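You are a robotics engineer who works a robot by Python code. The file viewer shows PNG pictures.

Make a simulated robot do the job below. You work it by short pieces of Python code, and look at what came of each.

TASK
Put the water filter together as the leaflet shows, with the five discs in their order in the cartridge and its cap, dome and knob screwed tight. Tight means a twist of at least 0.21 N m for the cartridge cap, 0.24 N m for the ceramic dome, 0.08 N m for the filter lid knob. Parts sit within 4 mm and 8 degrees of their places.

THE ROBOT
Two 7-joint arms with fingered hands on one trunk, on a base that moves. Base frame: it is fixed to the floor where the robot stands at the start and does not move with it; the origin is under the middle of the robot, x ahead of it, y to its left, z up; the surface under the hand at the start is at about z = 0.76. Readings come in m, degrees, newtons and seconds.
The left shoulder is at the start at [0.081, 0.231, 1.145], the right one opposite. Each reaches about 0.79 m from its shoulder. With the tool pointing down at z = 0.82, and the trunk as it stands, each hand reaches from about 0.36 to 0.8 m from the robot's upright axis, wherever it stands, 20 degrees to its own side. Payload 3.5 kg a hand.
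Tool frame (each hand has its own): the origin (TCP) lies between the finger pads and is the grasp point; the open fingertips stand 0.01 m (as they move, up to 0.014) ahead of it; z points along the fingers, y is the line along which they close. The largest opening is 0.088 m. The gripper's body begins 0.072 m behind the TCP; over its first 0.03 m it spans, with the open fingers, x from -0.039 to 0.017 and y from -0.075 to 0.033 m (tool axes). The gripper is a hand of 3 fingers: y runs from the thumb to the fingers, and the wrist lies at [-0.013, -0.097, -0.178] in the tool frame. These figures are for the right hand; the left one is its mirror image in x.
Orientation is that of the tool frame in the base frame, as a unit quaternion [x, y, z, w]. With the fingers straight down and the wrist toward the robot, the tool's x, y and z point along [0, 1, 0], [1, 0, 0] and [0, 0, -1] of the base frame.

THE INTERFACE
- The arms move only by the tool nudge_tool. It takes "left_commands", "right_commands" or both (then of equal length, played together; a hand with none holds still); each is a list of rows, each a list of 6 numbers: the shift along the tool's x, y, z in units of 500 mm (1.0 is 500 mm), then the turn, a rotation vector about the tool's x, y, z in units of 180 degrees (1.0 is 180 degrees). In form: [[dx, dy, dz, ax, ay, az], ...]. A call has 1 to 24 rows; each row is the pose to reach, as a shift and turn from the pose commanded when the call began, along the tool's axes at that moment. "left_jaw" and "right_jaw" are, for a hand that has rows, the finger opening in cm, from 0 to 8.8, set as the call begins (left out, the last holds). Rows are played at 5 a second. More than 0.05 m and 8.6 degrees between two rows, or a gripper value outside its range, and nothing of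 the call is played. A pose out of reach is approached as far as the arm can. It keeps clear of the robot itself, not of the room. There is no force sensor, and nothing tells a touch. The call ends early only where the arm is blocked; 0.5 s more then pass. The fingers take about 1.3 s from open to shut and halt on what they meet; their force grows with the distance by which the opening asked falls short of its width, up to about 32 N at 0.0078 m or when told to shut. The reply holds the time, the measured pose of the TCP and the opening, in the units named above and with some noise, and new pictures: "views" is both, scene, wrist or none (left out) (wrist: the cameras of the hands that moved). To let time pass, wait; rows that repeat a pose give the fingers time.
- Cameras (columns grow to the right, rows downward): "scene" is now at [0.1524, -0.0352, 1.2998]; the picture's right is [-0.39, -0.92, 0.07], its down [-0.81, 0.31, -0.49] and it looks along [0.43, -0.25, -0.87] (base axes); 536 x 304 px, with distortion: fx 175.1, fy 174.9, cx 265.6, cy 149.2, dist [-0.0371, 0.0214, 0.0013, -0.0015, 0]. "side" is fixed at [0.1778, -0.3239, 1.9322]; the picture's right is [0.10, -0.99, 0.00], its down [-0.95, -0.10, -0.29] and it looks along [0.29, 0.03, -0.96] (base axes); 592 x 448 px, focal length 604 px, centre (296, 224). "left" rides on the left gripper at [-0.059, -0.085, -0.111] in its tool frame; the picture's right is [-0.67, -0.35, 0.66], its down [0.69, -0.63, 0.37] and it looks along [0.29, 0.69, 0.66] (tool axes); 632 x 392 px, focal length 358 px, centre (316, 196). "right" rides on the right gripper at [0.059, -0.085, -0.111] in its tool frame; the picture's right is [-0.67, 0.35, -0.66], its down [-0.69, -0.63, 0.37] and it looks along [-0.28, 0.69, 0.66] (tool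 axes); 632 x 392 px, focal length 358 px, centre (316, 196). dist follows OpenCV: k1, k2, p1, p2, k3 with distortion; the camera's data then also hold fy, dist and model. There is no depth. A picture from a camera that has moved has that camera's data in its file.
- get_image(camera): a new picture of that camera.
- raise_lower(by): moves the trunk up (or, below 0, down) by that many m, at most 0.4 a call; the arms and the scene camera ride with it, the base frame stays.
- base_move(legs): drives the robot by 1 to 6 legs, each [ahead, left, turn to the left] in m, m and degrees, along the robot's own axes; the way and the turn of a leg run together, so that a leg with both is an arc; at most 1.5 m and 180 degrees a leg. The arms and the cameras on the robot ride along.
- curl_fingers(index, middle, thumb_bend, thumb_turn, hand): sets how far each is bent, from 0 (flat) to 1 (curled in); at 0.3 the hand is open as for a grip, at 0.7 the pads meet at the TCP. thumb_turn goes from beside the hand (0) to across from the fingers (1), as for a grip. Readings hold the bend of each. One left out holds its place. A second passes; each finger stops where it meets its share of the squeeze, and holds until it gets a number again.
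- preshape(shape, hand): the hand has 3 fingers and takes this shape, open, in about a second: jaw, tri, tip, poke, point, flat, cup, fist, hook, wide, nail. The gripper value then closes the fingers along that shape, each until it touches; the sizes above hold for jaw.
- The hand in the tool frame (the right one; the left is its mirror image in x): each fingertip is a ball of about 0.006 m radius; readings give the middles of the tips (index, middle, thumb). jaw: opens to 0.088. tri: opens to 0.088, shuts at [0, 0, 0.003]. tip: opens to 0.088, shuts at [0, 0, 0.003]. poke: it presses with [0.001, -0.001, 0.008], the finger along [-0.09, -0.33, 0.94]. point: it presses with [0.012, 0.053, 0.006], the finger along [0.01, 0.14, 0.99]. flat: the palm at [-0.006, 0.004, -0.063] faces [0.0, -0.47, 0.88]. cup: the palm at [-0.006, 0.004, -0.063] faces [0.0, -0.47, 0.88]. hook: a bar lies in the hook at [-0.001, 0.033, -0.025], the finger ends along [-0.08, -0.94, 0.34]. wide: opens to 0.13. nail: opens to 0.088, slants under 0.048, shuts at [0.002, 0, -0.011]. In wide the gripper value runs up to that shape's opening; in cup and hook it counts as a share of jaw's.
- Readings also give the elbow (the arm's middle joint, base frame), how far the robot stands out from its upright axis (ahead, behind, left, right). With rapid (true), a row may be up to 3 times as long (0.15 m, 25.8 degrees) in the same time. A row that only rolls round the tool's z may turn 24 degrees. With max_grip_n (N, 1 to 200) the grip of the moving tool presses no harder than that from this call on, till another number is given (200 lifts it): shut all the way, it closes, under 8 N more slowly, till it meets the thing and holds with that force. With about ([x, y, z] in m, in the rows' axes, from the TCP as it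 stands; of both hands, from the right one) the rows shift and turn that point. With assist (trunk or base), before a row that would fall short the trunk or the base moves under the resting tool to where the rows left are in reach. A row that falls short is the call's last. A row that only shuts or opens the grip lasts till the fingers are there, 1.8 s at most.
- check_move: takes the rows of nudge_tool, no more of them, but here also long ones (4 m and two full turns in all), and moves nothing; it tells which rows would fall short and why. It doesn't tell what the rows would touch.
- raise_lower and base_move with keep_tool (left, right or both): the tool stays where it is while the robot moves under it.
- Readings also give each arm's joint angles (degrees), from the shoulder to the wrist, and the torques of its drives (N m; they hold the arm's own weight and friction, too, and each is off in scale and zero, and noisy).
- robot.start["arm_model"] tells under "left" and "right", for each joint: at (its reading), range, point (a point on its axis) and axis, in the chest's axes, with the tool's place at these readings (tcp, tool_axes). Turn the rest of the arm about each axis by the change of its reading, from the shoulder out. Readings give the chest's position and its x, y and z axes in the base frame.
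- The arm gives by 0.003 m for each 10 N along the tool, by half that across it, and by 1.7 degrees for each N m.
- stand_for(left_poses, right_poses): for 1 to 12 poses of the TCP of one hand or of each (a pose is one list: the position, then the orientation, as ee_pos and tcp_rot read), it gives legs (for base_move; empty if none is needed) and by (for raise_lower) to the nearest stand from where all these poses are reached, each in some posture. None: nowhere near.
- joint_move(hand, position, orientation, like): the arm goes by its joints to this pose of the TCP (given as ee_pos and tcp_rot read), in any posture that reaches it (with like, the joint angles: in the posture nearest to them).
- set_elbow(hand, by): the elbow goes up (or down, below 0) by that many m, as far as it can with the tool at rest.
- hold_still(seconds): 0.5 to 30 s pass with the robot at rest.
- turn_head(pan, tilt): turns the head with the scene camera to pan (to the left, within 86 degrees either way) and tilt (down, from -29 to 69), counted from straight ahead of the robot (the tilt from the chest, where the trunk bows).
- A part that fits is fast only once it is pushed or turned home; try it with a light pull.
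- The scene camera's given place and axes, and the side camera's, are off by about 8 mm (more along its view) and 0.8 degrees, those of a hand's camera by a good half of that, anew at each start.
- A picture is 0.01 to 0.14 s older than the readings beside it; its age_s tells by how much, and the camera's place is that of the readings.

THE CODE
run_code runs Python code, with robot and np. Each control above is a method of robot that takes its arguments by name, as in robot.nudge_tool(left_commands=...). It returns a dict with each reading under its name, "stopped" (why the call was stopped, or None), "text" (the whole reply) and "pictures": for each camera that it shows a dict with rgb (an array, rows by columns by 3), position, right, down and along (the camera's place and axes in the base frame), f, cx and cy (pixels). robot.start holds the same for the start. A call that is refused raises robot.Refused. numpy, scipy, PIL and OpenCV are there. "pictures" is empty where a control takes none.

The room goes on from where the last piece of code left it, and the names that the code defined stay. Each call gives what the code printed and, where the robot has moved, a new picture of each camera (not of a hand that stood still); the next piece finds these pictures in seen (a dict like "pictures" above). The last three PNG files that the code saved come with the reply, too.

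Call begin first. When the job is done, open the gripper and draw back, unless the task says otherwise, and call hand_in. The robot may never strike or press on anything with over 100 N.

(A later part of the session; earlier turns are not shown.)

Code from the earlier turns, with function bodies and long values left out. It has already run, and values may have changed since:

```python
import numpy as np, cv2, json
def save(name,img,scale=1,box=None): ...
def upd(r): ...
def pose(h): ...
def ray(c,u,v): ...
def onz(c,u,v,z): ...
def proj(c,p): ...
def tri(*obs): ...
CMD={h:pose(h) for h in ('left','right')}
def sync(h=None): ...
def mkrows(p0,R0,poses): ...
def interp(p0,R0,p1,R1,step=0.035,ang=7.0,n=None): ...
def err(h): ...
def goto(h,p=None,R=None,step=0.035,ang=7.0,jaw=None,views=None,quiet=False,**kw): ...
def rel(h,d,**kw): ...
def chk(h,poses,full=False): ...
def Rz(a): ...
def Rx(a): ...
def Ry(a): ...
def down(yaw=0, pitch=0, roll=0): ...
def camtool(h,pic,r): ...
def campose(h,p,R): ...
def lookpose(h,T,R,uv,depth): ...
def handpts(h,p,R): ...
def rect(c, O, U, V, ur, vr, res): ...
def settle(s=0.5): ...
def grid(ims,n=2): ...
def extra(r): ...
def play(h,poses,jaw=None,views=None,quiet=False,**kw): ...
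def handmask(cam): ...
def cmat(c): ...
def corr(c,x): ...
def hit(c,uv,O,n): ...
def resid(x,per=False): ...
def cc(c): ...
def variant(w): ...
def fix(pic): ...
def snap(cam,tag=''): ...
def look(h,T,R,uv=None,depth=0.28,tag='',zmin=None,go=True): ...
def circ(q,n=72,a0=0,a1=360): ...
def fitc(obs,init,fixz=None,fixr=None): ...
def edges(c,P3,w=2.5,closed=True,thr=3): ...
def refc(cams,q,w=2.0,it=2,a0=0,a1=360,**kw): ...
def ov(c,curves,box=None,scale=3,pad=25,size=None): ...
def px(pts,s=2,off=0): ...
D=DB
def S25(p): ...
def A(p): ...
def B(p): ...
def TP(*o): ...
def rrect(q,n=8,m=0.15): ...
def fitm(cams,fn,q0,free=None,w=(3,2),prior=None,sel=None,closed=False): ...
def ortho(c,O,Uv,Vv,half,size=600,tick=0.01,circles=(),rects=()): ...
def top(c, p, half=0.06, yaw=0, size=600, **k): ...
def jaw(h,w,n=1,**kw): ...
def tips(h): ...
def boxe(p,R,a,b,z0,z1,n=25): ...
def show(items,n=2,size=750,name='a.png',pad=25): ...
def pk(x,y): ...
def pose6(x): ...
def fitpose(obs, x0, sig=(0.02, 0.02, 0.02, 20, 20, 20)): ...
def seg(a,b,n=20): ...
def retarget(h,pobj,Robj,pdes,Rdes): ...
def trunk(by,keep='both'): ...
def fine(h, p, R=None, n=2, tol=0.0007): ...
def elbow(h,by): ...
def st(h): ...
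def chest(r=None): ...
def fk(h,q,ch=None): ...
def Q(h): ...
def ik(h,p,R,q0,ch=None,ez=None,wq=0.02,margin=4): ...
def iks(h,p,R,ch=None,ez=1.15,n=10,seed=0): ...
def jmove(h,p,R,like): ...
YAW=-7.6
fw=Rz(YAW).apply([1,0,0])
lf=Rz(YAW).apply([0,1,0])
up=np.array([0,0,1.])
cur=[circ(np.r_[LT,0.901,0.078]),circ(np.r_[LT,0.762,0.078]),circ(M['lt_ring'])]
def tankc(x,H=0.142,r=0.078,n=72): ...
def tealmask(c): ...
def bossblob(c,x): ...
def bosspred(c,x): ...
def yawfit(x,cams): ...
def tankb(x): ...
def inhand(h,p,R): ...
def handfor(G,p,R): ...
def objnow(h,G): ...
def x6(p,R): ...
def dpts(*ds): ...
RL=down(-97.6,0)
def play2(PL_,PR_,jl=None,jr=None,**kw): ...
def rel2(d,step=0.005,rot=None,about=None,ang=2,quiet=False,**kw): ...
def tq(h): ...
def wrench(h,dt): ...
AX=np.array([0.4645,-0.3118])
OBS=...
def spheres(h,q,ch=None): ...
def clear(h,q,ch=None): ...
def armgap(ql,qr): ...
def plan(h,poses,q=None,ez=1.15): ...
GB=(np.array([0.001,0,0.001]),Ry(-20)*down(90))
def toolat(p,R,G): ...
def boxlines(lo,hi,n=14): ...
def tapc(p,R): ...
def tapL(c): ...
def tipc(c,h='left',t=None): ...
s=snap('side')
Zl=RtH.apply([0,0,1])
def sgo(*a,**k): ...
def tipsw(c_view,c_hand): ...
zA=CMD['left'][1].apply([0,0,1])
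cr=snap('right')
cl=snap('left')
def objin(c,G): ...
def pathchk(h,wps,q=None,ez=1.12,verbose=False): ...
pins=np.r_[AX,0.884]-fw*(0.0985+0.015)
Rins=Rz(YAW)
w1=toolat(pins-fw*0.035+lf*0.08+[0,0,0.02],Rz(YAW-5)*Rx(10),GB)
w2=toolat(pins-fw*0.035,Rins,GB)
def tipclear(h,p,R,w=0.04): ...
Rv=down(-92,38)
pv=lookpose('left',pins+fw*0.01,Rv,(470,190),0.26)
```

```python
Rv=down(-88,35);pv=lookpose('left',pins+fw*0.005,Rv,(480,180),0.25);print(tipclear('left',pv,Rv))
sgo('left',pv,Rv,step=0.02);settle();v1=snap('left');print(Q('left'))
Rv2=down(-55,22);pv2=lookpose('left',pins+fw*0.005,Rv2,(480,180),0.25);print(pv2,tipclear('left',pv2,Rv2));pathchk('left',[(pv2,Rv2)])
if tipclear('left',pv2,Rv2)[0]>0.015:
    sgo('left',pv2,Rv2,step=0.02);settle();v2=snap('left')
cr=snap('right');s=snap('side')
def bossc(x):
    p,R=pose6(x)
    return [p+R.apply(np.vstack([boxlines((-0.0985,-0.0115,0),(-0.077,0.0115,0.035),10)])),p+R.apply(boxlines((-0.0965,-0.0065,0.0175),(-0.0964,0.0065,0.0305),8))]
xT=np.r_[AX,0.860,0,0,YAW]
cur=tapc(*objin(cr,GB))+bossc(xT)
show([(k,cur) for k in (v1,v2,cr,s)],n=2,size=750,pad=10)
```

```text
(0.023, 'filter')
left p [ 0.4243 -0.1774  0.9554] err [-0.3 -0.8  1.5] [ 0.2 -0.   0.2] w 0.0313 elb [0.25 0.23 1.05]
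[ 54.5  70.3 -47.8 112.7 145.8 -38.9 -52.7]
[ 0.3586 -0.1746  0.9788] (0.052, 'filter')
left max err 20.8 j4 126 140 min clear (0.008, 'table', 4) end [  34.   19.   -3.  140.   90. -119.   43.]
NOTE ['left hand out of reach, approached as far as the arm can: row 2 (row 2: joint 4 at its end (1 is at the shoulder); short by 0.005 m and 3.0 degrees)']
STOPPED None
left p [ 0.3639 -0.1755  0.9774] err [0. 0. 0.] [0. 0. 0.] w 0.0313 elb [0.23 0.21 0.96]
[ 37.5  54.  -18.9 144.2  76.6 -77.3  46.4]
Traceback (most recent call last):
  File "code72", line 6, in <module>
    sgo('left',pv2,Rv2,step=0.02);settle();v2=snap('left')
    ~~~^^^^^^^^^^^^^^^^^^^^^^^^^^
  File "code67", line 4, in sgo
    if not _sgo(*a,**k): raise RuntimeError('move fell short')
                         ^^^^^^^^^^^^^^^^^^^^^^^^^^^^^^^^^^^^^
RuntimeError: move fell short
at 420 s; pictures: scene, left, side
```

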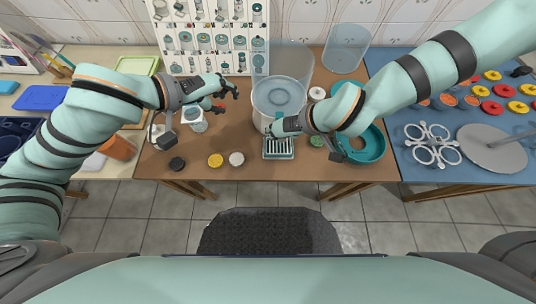

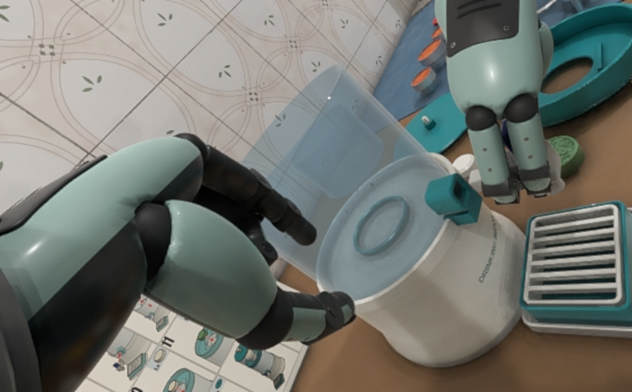

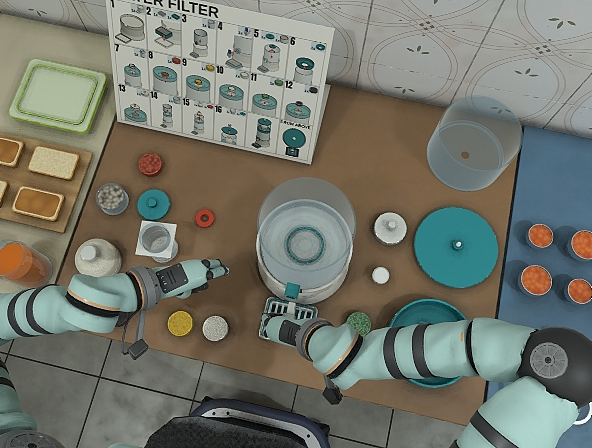

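```python
settle();v2=snap('left')
sgo('left',pv,Rv,step=0.02);settle();v3=snap('left')
cr=snap('right');s=snap('side')
def bossc(x):
    p,R=pose6(x)
    return [p+R.apply(np.vstack([boxlines((-0.0985,-0.0115,0),(-0.077,0.0115,0.035),10)])),p+R.apply(boxlines((-0.0965,-0.0065,0.0175),(-0.0964,0.0065,0.0305),8))]
xT=np.r_[AX,0.860,0,0,YAW]
cur=tapc(*objin(cr,GB))+bossc(xT)
show([(k,cur) for k in (v3,v2,cr,s)],n=2,size=750,pad=10)
```

```text
left p [ 0.4247 -0.1766  0.9546] err [ 0.1 -0.   0.7] [ 0.3 -0.5 -0.3] w 0.0313 elb [0.25 0.23 1.03]
at 424 s; pictures: scene, left, side, a.png
```

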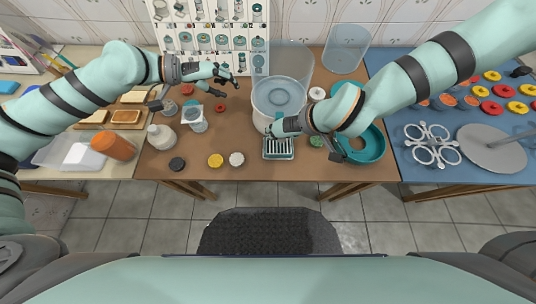

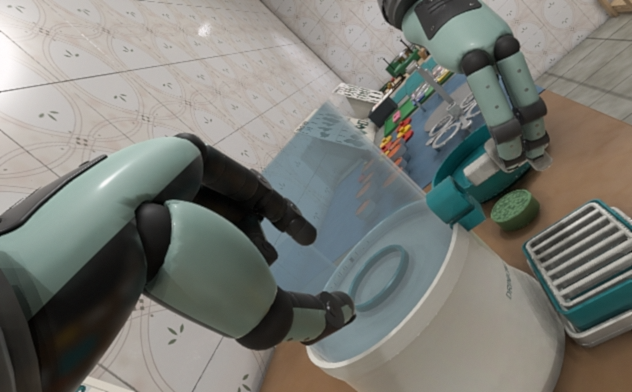

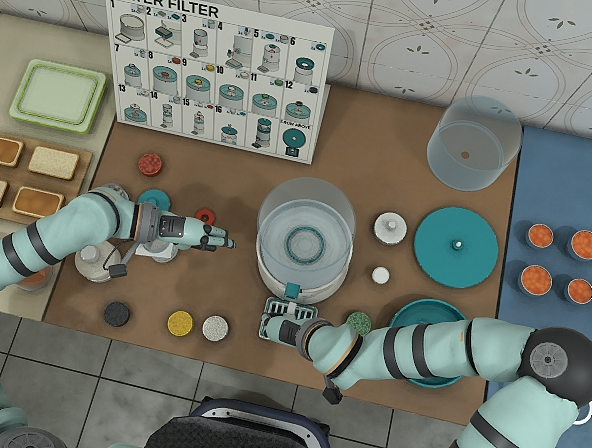

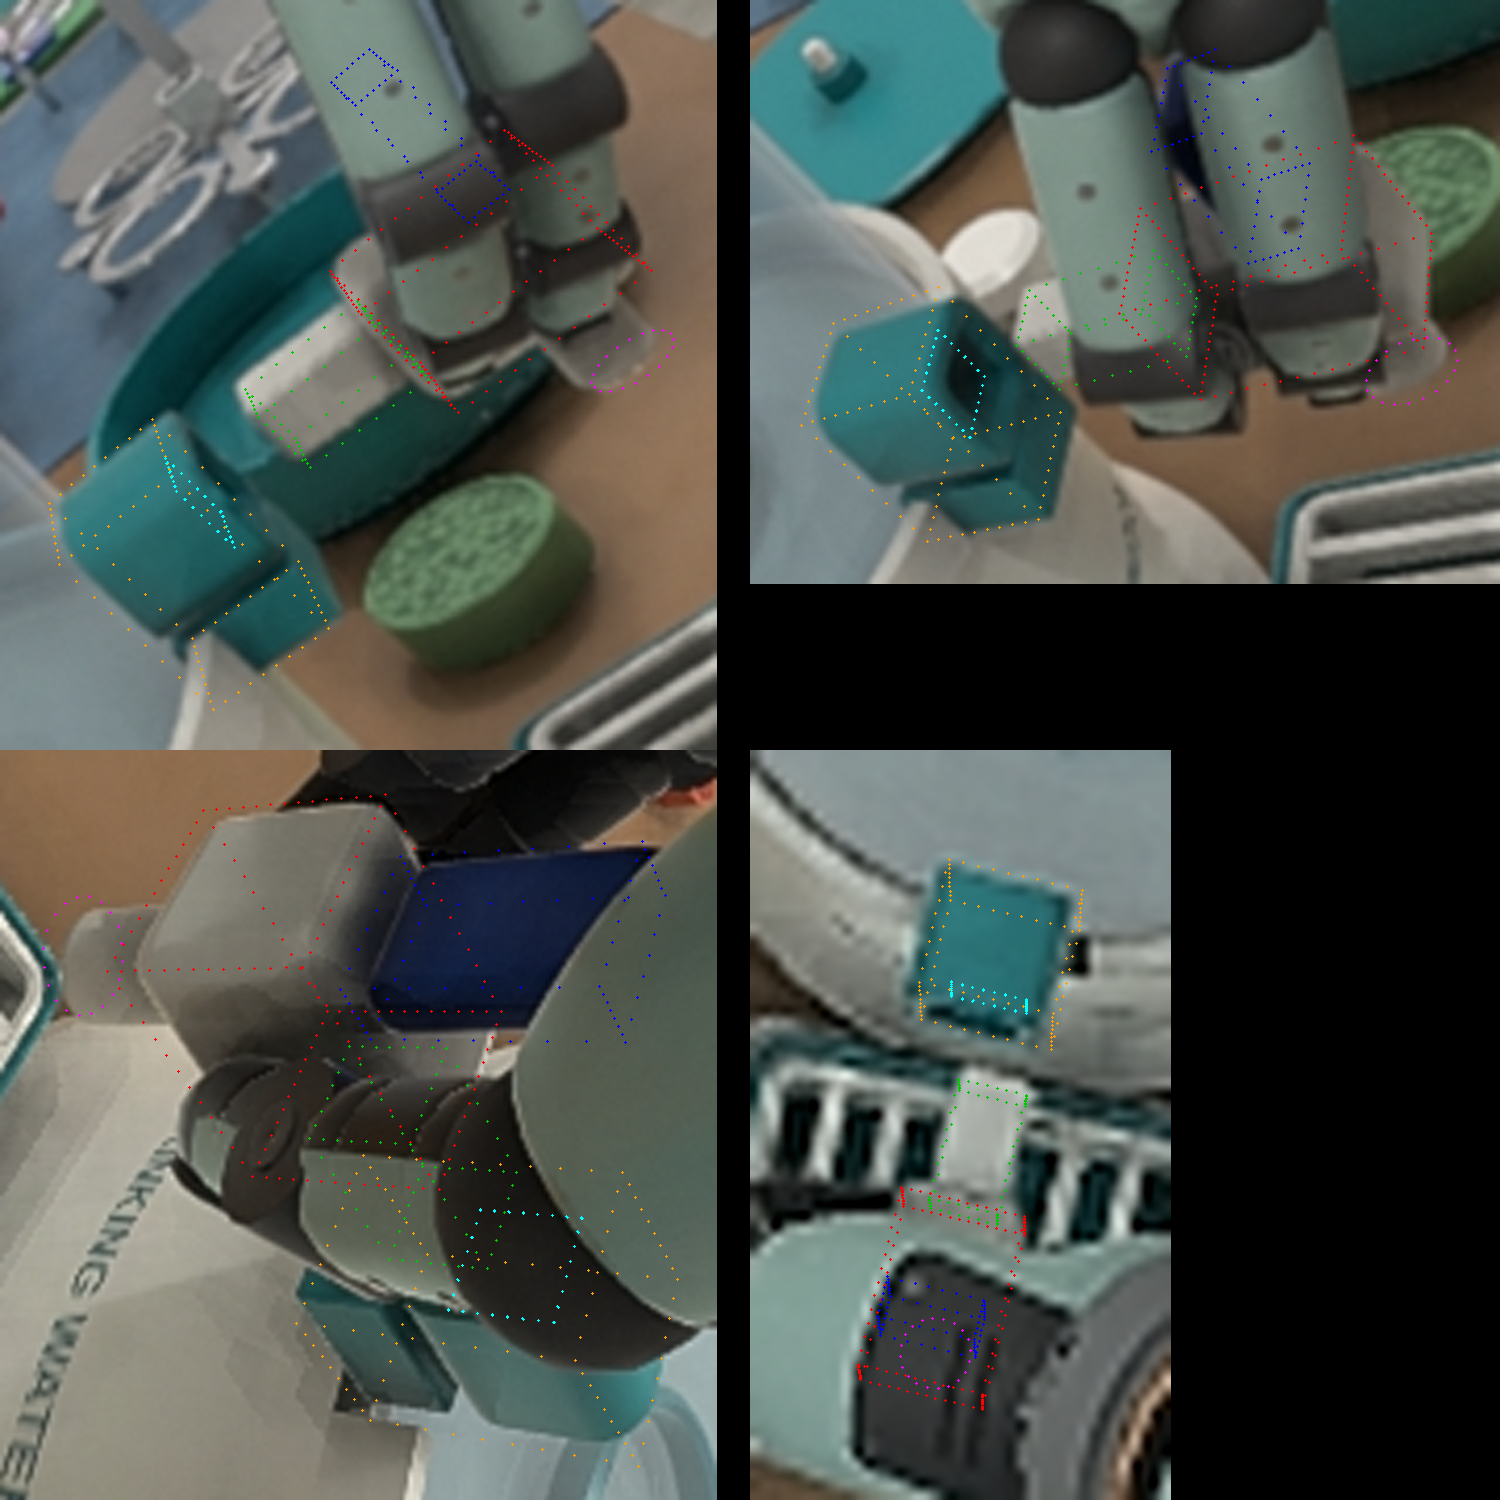

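```python
B0=np.r_[AX,0.8832]-fw*0.0985
def tapviews(v,s,name='a.png'):
    ims=[ortho(v,B0+lf*0.012,-fw,up,0.035,560,tick=0.005),ortho(v,B0+lf*0.0065,-fw,up,0.035,560,tick=0.005),top(s,B0+[0,0,0.009]-fw*0.005,0.035,YAW,560,tick=0.005)]
    save(name,grid(ims,3))
tapviews(v3,s)
save('b.png',grid([ortho(k,B0,-lf,up,0.03,560,tick=0.005) for k in (v2,D[99],D[100])],3))
```

```text
at 424 s; pictures: a.png, b.png
```

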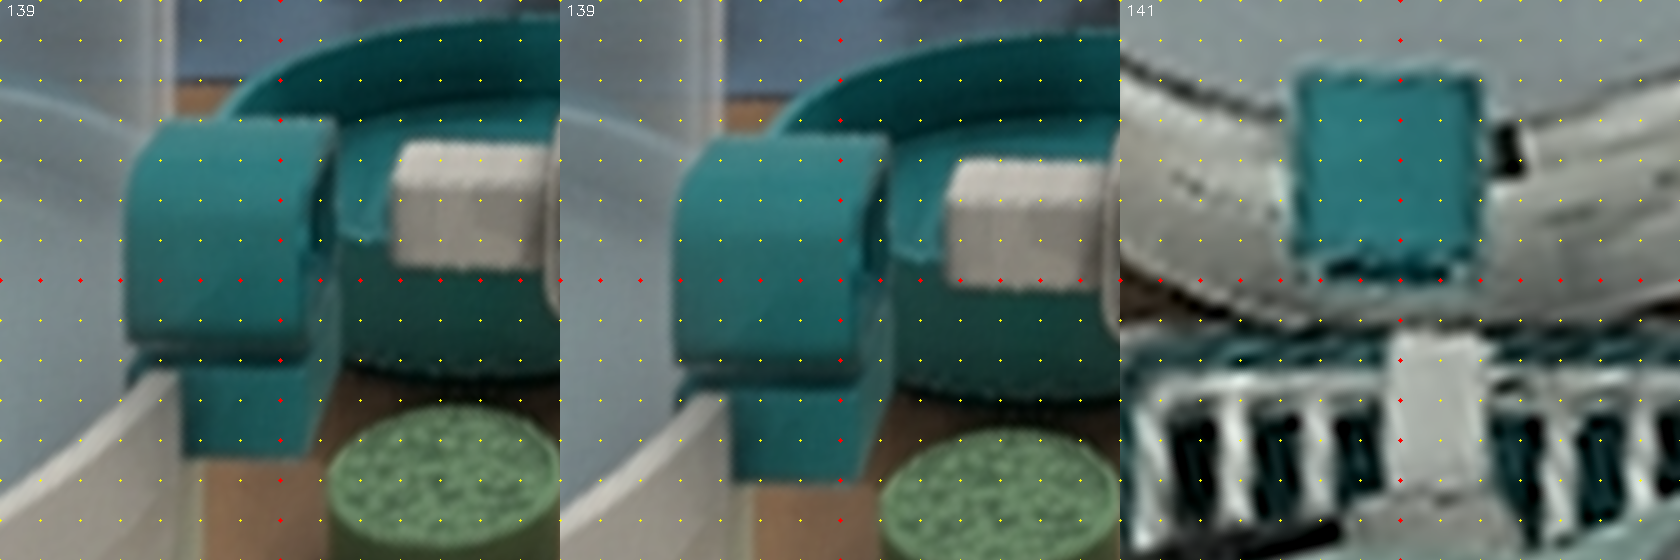

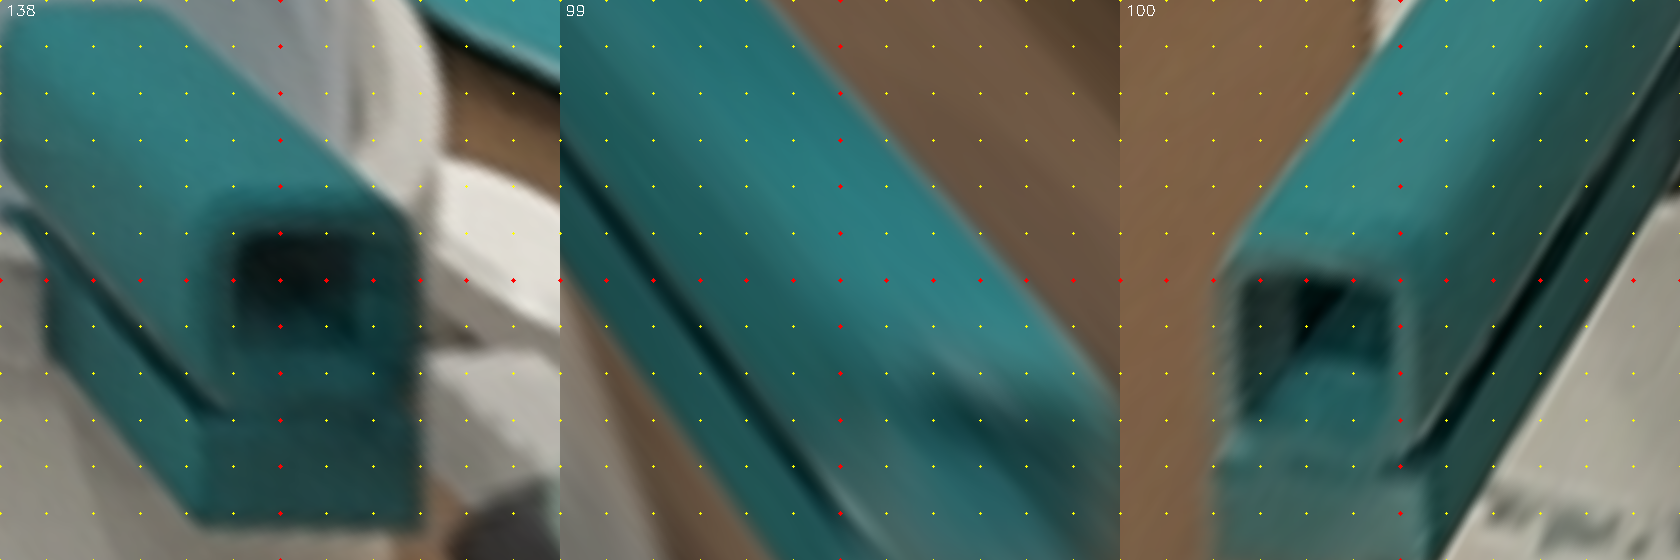

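```python
B0=B0-fw*0.0035+lf*0.0013+up*0.0016
rel('right',lf*0.006,step=0.003)
rel('right',fw*0.0065,step=0.003)
settle();v=snap('left');s=snap('side');print(tips('right'));tapviews(v,s)
```

```text
right p [ 0.3182 -0.2884  0.8838] err [-0.9 -2.1 -1.2] [-0.2  0.  -0.2] w 0.0182 elb [ 0.26 -0.61  1.23]
right p [ 0.3254 -0.2887  0.8834] err [-0.1 -1.5 -1.6] [-0.3 -0.1 -0.2] w 0.0166 elb [ 0.25 -0.61  1.23]
[[ 0.0083  0.0142  0.0039]
 [-0.0063  0.0155  0.0043]
 [-0.0011 -0.0154  0.0036]]
at 426 s; pictures: scene, right, side, a.png
```

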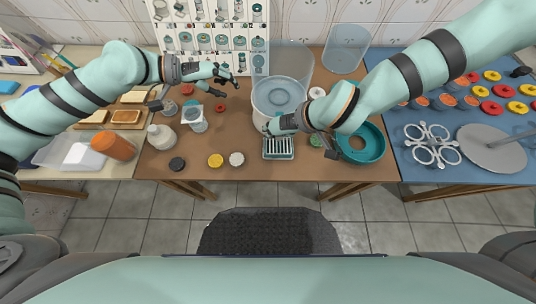

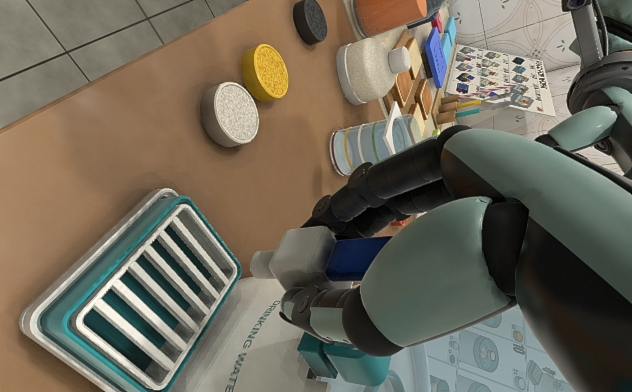

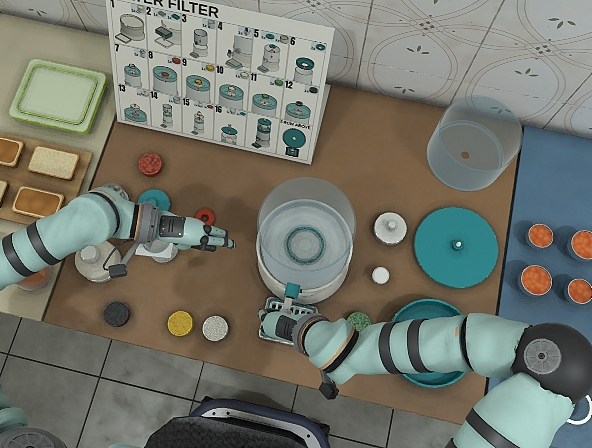

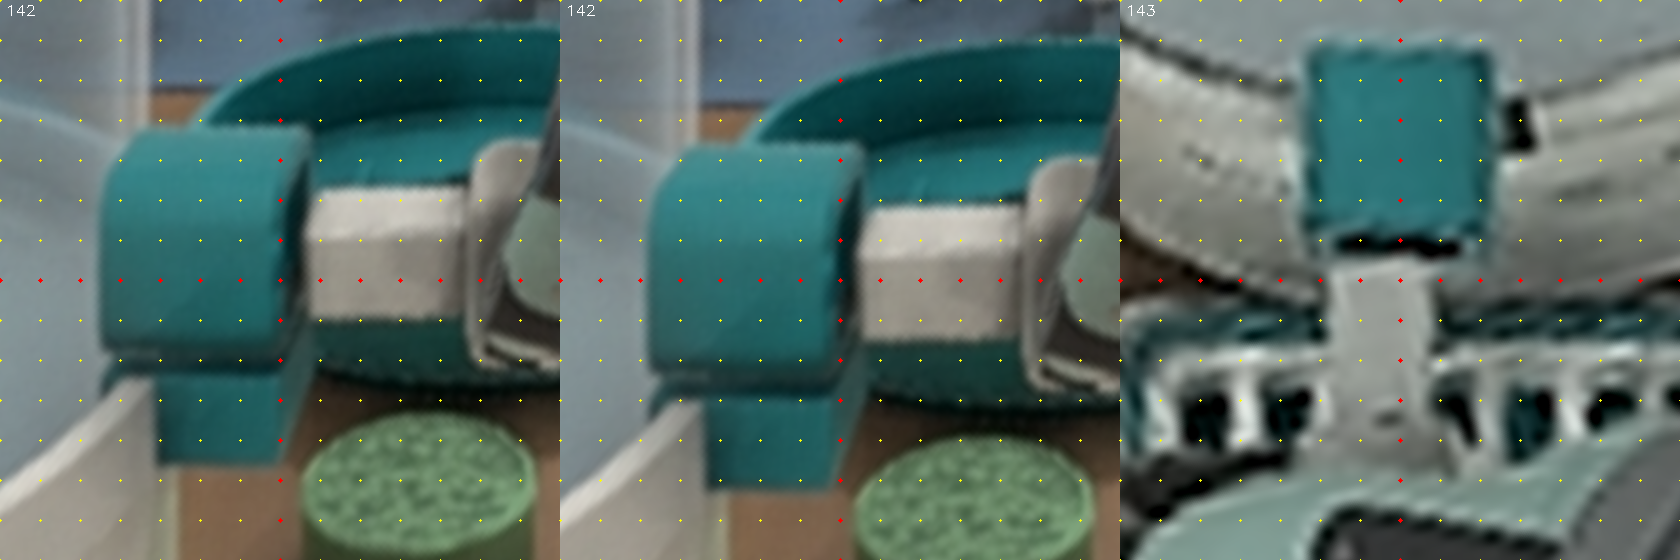

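```python
rel('right',-lf*0.0017+up*0.0014+fw*0.001,step=0.003)
settle();T0=tq('right');v0=snap('left');s0=snap('side');tapviews(v0,s0,'b.png')
for i in range(4):
    rel('right',fw*0.003,step=0.0015,quiet=True);w=wrench('right',tq('right')-T0)[:3];print(err('right')[0].round(1),w.round(1))
    if w@fw<-6: break
settle();v=snap('left');s=snap('side');print(tips('right'));tapviews(v,s)
```

```text
right p [ 0.3251 -0.2921  0.8857] err [-1.2 -3.1 -0.7] [-0.3  0.2 -0.1] w 0.0154 elb [ 0.25 -0.61  1.23]
[-1.8 -2.9 -1. ] [-0.8 -0.1  0.1]
[-1.9 -2.5  0.8] [-1.4  0.  -0.4]
[-0.5 -4.3 -1.4] [-0.7  0.4 -0.3]
[ 0.  -3.   0.2] [-1.7 -0.1 -0.5]
[[ 0.0083  0.0142  0.0039]
 [-0.008   0.013   0.0039]
 [ 0.0003 -0.0149  0.0022]]
at 431 s; pictures: scene, right, side, b.png, a.png
```

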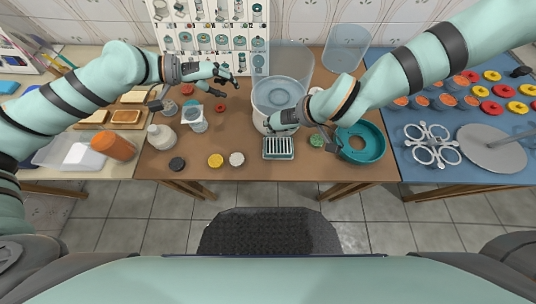

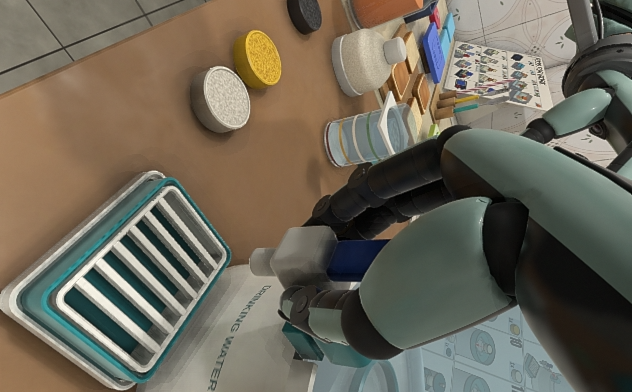

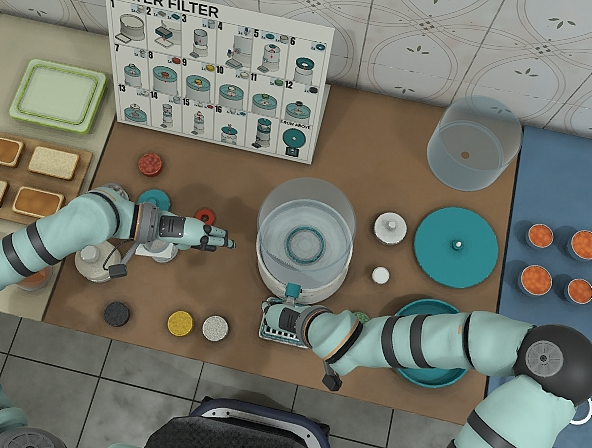

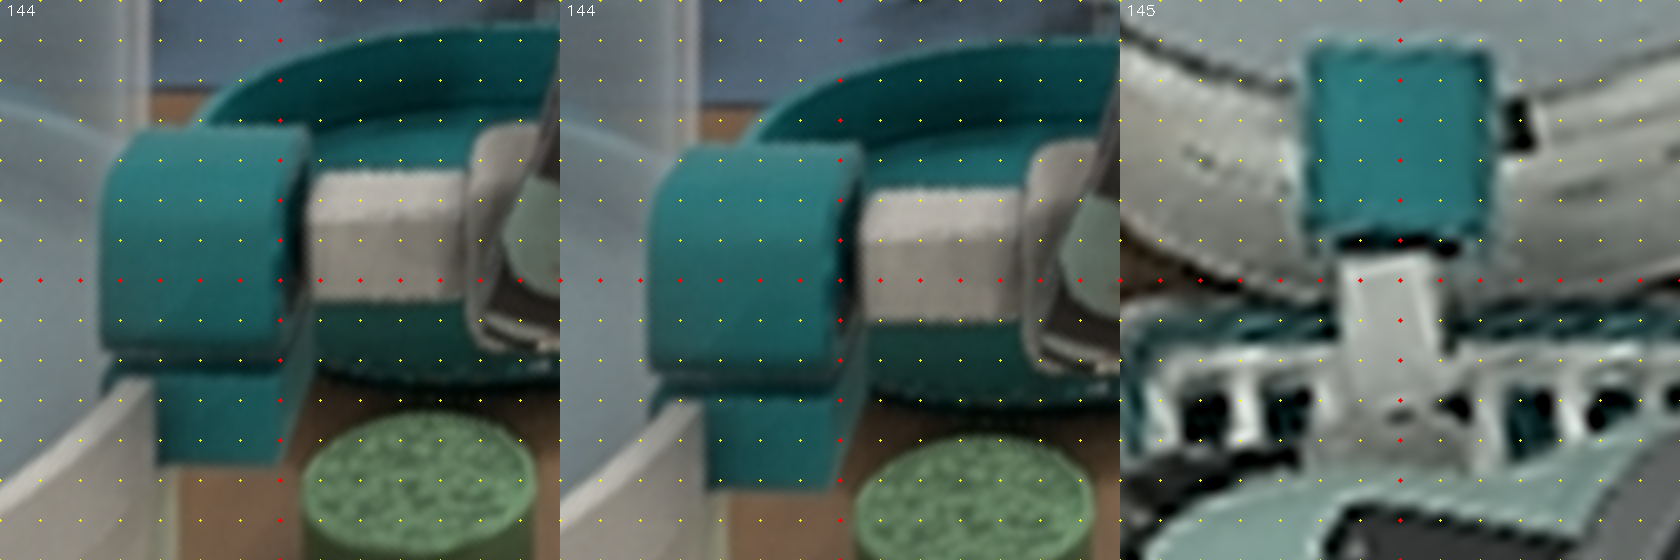

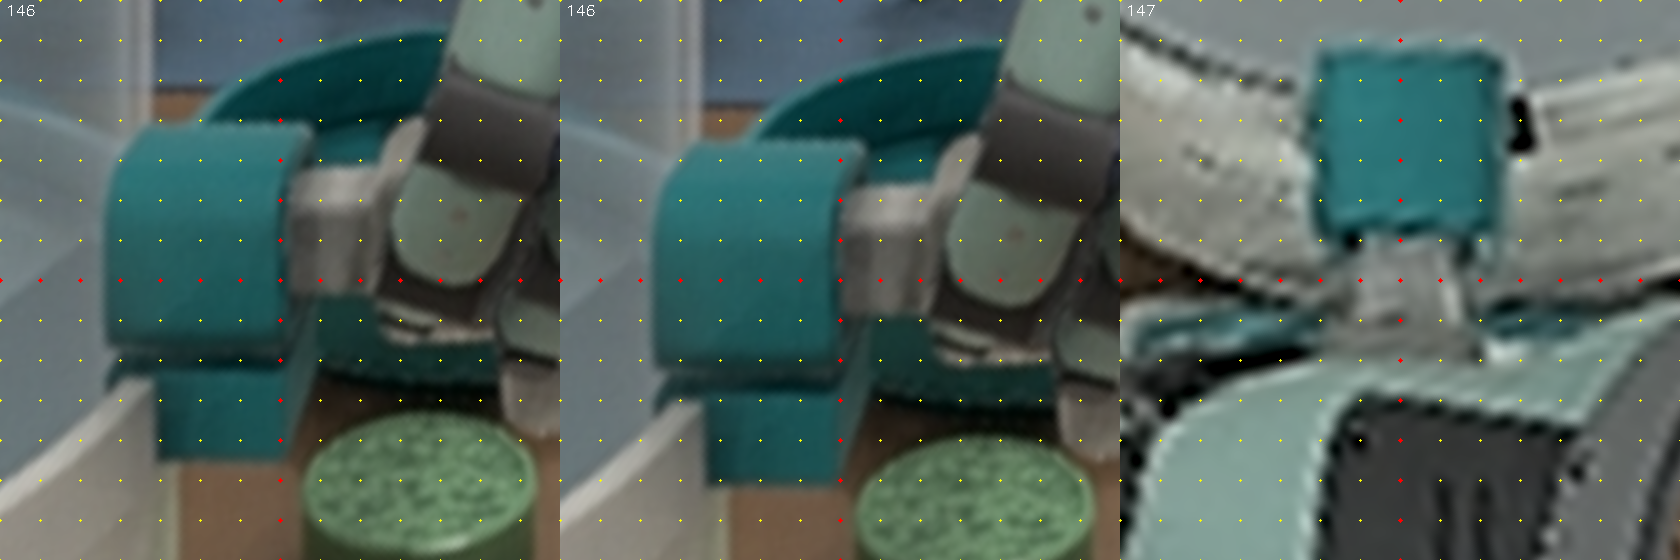

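```python
rel('right',lf*0.0006-up*0.0006,quiet=True)
for i in range(5):
    rel('right',fw*0.0025,step=0.0015,quiet=True);w=wrench('right',tq('right')-T0)[:3];print(err('right')[0].round(1),w.round(1))
    if w@fw<-6: break
settle();v=snap('left');s=snap('side');print(tips('right'));tapviews(v,s)
```

```text
[-1.3 -3.3 -0.3] [-1.4 -1.  -0. ]
[-0.1 -2.8 -1.1] [-1.1 -0.7  0.9]
[-0.6 -3.9 -0.5] [-0.6  1.6 -1.4]
[-1.5 -3.3 -0.8] [-1.4  0.6 -2.2]
[-1.  -3.2 -0.6] [-3.6  1.2 -1.8]
[[ 0.0083  0.0142  0.0039]
 [-0.008   0.013   0.0039]
 [ 0.0004 -0.0152  0.0023]]
at 435 s; pictures: scene, right, side, a.png
```

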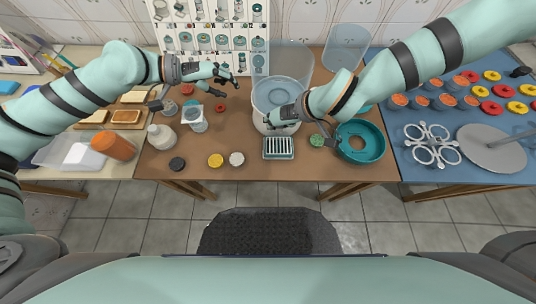

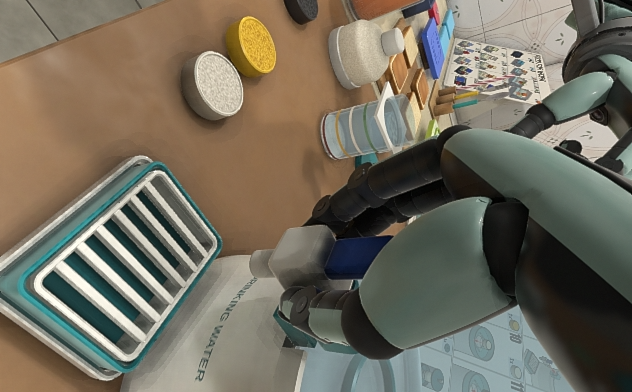

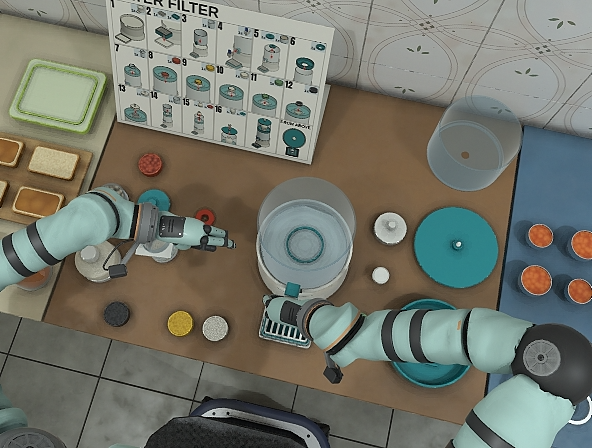

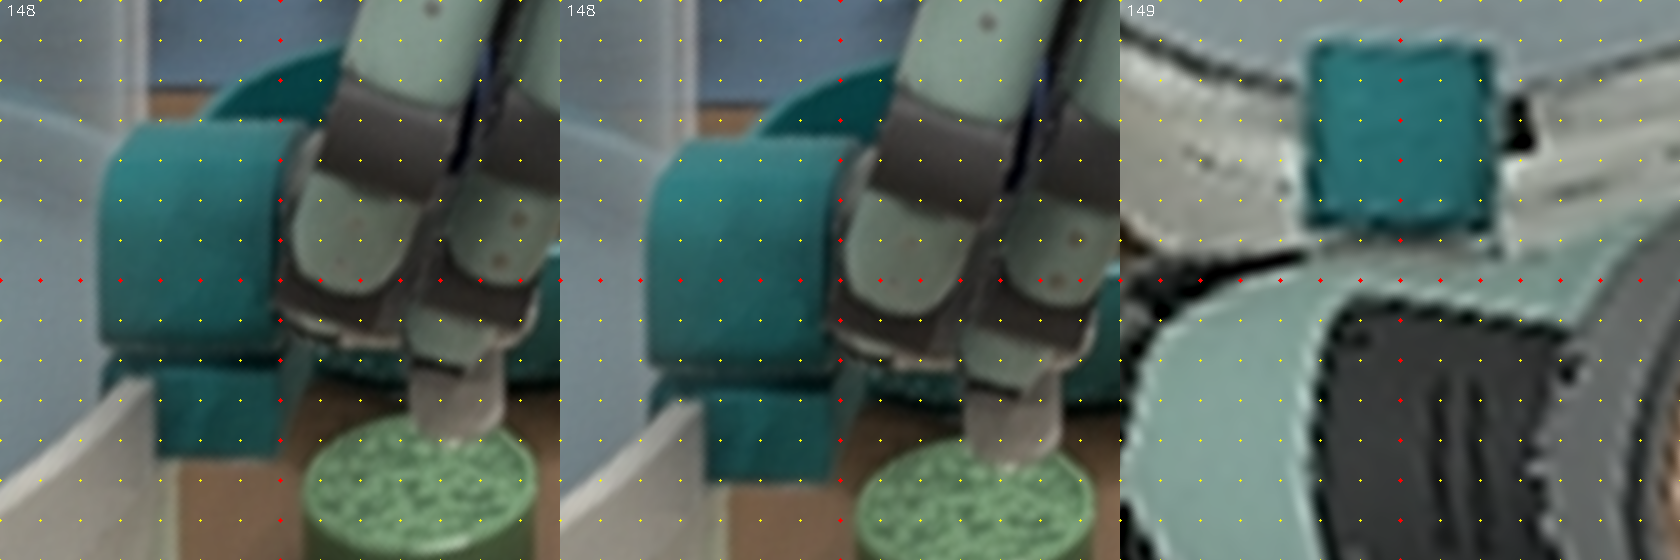

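```python
rel('right',-up*0.0008,quiet=True)
for i in range(2):
    rel('right',fw*0.0015,step=0.0015,quiet=True);w=wrench('right',tq('right')-T0)[:3];print(err('right')[0].round(1),w.round(1))
settle();v=snap('left');s=snap('side');tapviews(v,s,'b.png');print(tips('right'))
for i in range(4):
    rel('right',-fw*0.0015,step=0.0015,quiet=True);w=wrench('right',tq('right')-T0)[:3];print(err('right')[0].round(1),w.round(1))
settle();v=snap('left');s=snap('side');print(tips('right'));tapviews(v,s)
```

```text
[-2.7 -1.1 -0.6] [-4.9  1.4 -0.6]
[-1.1 -3.7 -0.3] [-4.4  1.9 -1.9]
[[ 0.0083  0.0142  0.0039]
 [-0.008   0.013   0.0039]
 [ 0.0004 -0.0152  0.0023]]
[ 0.2 -3.6 -0.4] [-3.6 -1.2  0.7]
[-0.4 -2.8  0.7] [ 0.5  0.  -2.4]
[-0.8 -2.9 -0.6] [-1.1 -2.1  0.6]
[ 0.8 -2.7 -1. ] [ 0.1 -1.  -0.1]
[[ 0.0083  0.0142  0.0039]
 [-0.008   0.013   0.0039]
 [ 0.0009 -0.0161  0.002 ]]
at 441 s; pictures: scene, side, b.png, a.png
```

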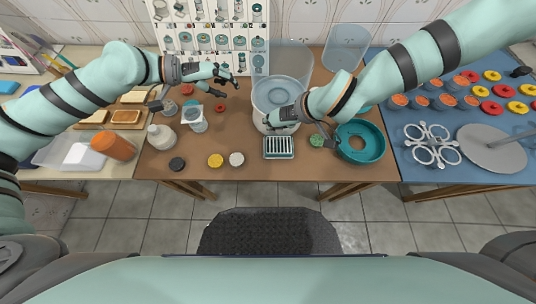

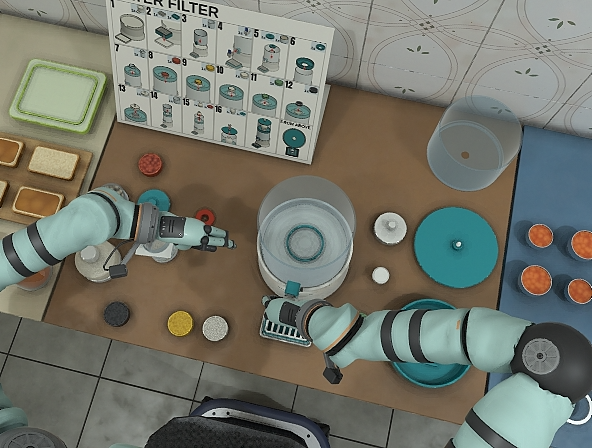

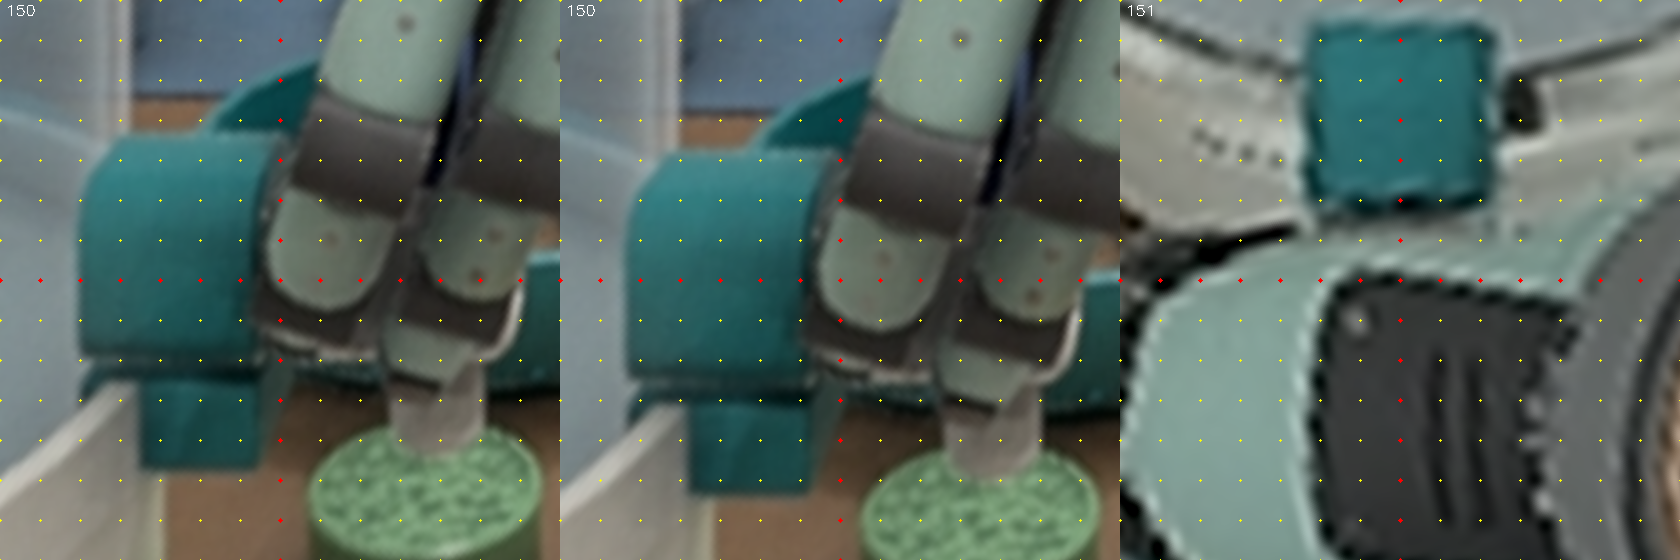

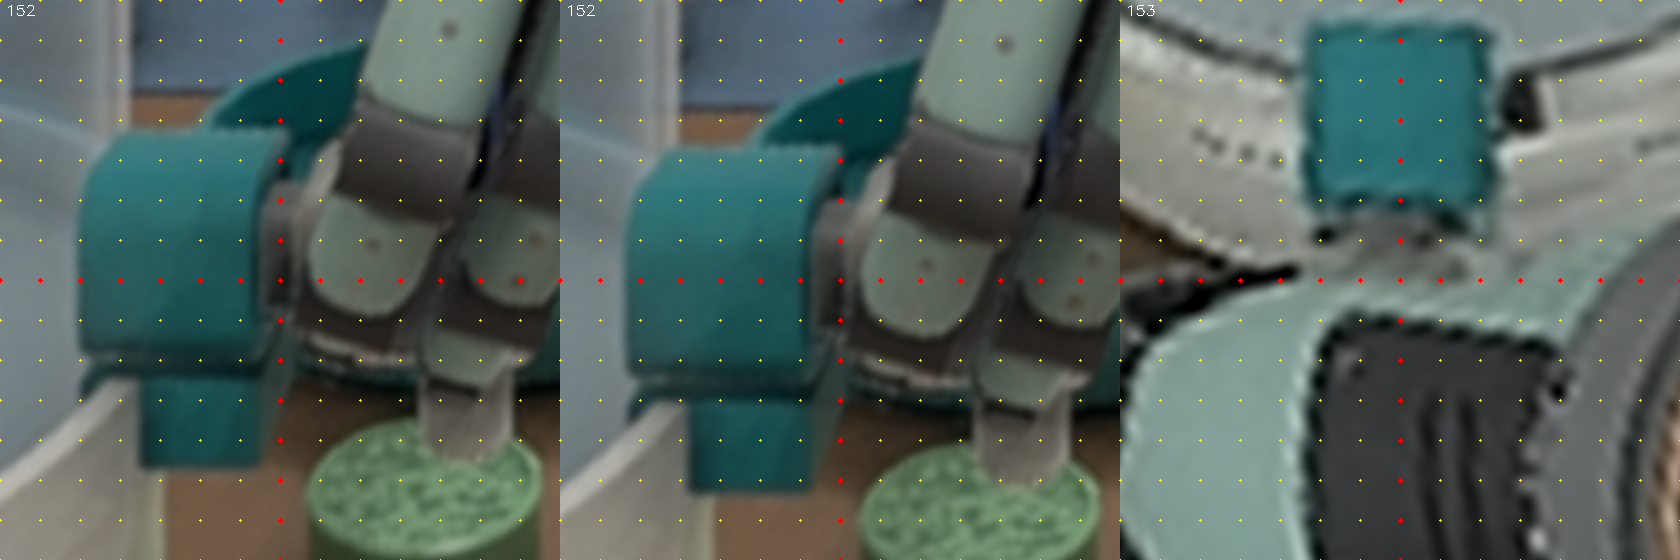

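```python
rel('right',fw*0.005,step=0.0015)
AX=AX+fw[:2]*0.0023;OBS['filter'][:2]=AX
sgo('left',[0.42,-0.12,1.04],down(-92,20))
upd(robot.preshape(shape='tri',hand='left'))
pLg=np.r_[AX,1.003-0.022]+lf*0.0778
pathchk('left',[(pLg+[0,0,0.07],RL),(pLg,RL)])
sgo('left',pLg+[0,0.0,0.07],RL,jaw=3.5,cmin=0)
sgo('left',pLg+[0,0,0.035],RL,step=0.012,cmin=0)
c=fine('left',pLg+[0,0,0.035])
xT=np.r_[AX,0.8605,0,0,YAW]
show([(c,tankb(xT),(150,50,600,392))],n=1,size=900);print(Q('left'))
```

```text
right p [ 0.3512 -0.2943  0.8843] err [-1.4 -2.4 -0.7] [-0.2  0.1  0.2] w 0.0169 elb [ 0.25 -0.6   1.24]
left p [ 0.4209 -0.1193  1.0399] err [ 0.9  0.7 -0.1] [ 0.2 -0.1 -0.1] w 0.0313 elb [0.25 0.24 1.13]
left max err 0.0 j4 85 107 min clear (0.028, 'filter', 16) end [ 87.  48. -59.  88. 131. -81. -13.]
left p [ 0.4751 -0.2336  1.0503] err [-2.   1.4 -0.7] [ 0.2 -0.2 -0.2] w 0.0342 elb [0.35 0.09 1.16]
left p [ 0.4766 -0.2354  1.0163] err [-0.5 -0.4  0.3] [ 0.2 -0.2 -0.2] w 0.0342 elb [0.35 0.1  1.15]
fine left [ 0.4766 -0.2348  1.0162] [-0.5  0.2  0.2]
[ 92.7  50.8 -61.5  88.4 136.2 -81.9 -11.9]
at 449 s; pictures: scene, right, left, side, a.png
```

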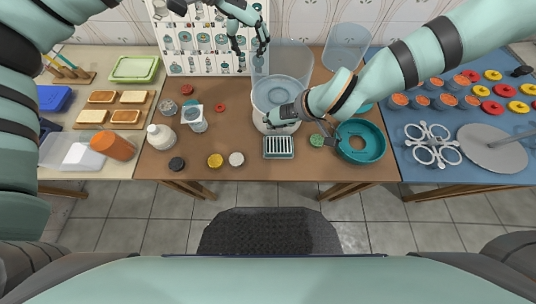

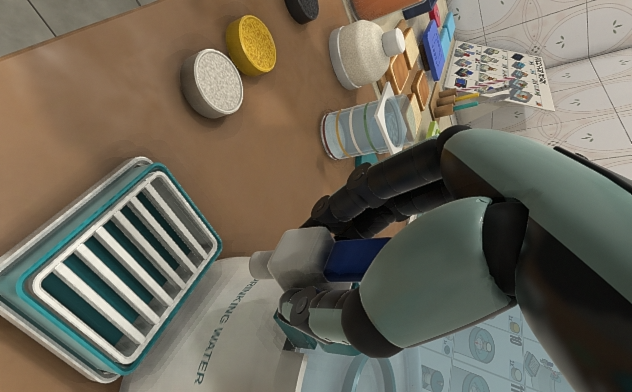

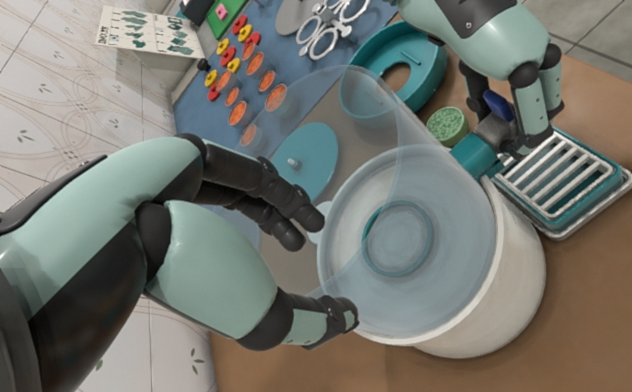

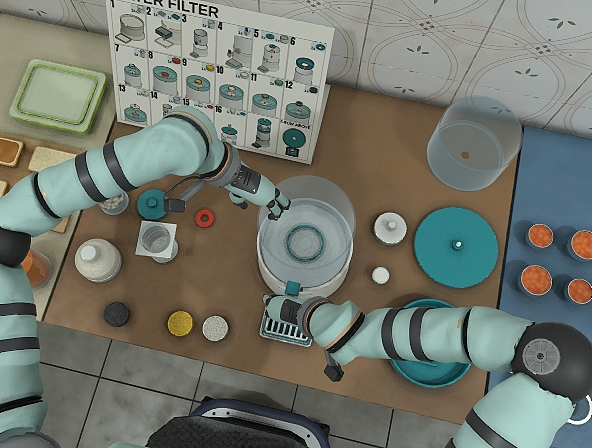

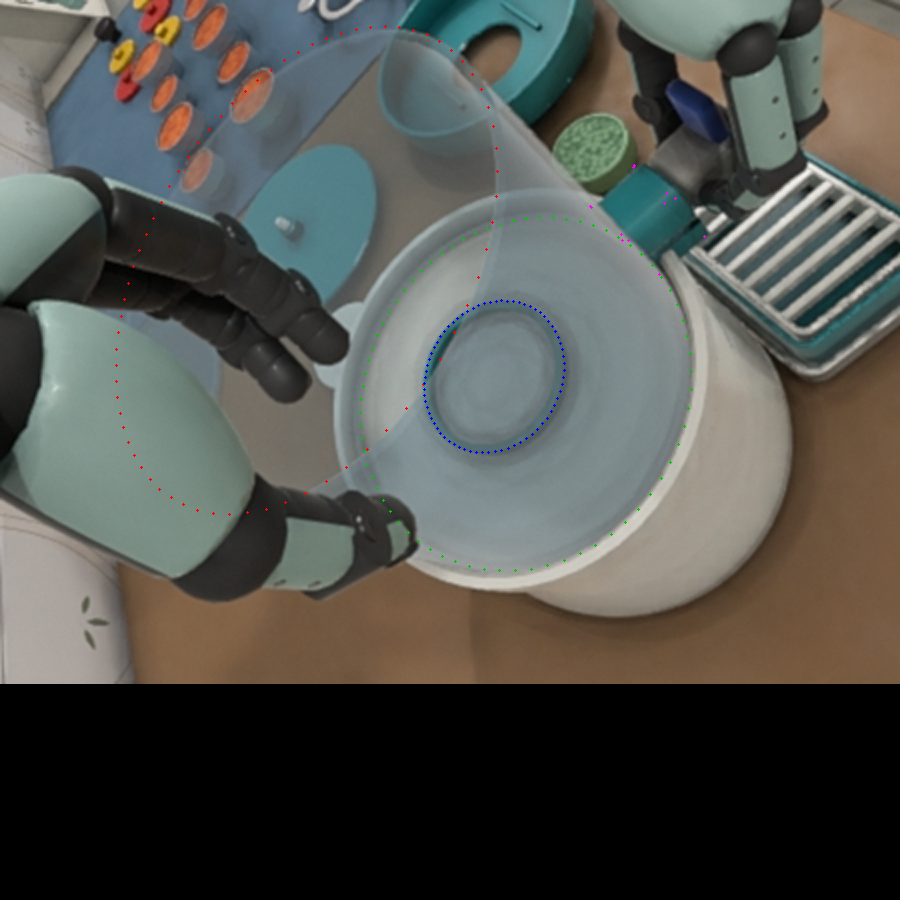

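```python
rel('left',[0,0.0005,-0.035],step=0.008)
jaw('left',1.0,max_grip_n=200);jaw('left',0,n=2);settle();TL=tq('left');s_a=snap('side')
for i in range(5):
    rel('left',[0,0,-0.002],quiet=True);w=wrench('left',tq('left')-TL)[:3];print('L',err('left')[0].round(1),w.round(1),tips('left')[:,2].round(4))
    if w[2]>17: break
jaw('right',0,max_grip_n=28);settle();print(wrench('right',tq('right')-T0)[:3])
for i in range(7):
    rel('right',fw*0.0015,quiet=True);w=wrench('right',tq('right')-T0)[:3];print('R',err('right')[0].round(1),w.round(1),tips('right')[:,0].round(4))
    if w@fw<-11: break
settle();s=snap('side');c=snap('left')
save('a.png',grid([top(k,B0+[0,0,0.009]-fw*0.005,0.035,YAW,560,tick=0.005) for k in (s_a,s,c)],3))
```

```text
left p [ 0.4753 -0.2356  0.9813] err [-1.8 -1.1  0.3] [ 0.2 -0.2 -0.2] w 0.0342 elb [0.35 0.1  1.13]
L [-1.2 -0.3  1.6] [0.1 1.1 1.8] [0.003  0.0032 0.0017]
L [-1.2 -0.3  3.3] [1.5 0.9 5.3] [0.003  0.0032 0.0017]
L [-0.2  0.6  6.3] [1.6 0.4 8.4] [0.003  0.002  0.0017]
L [-0.2  0.5  8.1] [ 3.5  0.5 10.8] [0.003  0.002  0.0017]
L [-1.4  0.3  8.1] [ 3.7 -0.3 13.3] [0.003  0.002  0.0017]
[ 0.9027  1.209  -0.896 ]
R [-2.6 -2.3  0.6] [-3.3  0.1 -0.9] [ 0.0119 -0.009   0.0006]
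R [-2.9 -2.8  0.6] [-4.5  1.6 -0.7] [ 0.0128 -0.0089  0.0008]
R [-4.  -1.5 -1. ] [-6.5  0.9  0.7] [ 0.0055 -0.0053  0.0012]
R [-4.5 -3.1 -0.6] [-9.6  1.2 -1. ] [ 0.0055 -0.0053  0.0021]
R [-5.6 -3.1  0.1] [-9.5  1.1 -1.7] [ 0.0055 -0.0053  0.0021]
R [-5.9 -3.2  0.4] [-13.5  -1.3  -1.4] [ 0.0055 -0.0053  0.0021]
at 461 s; pictures: scene, right, left, side, a.png
```

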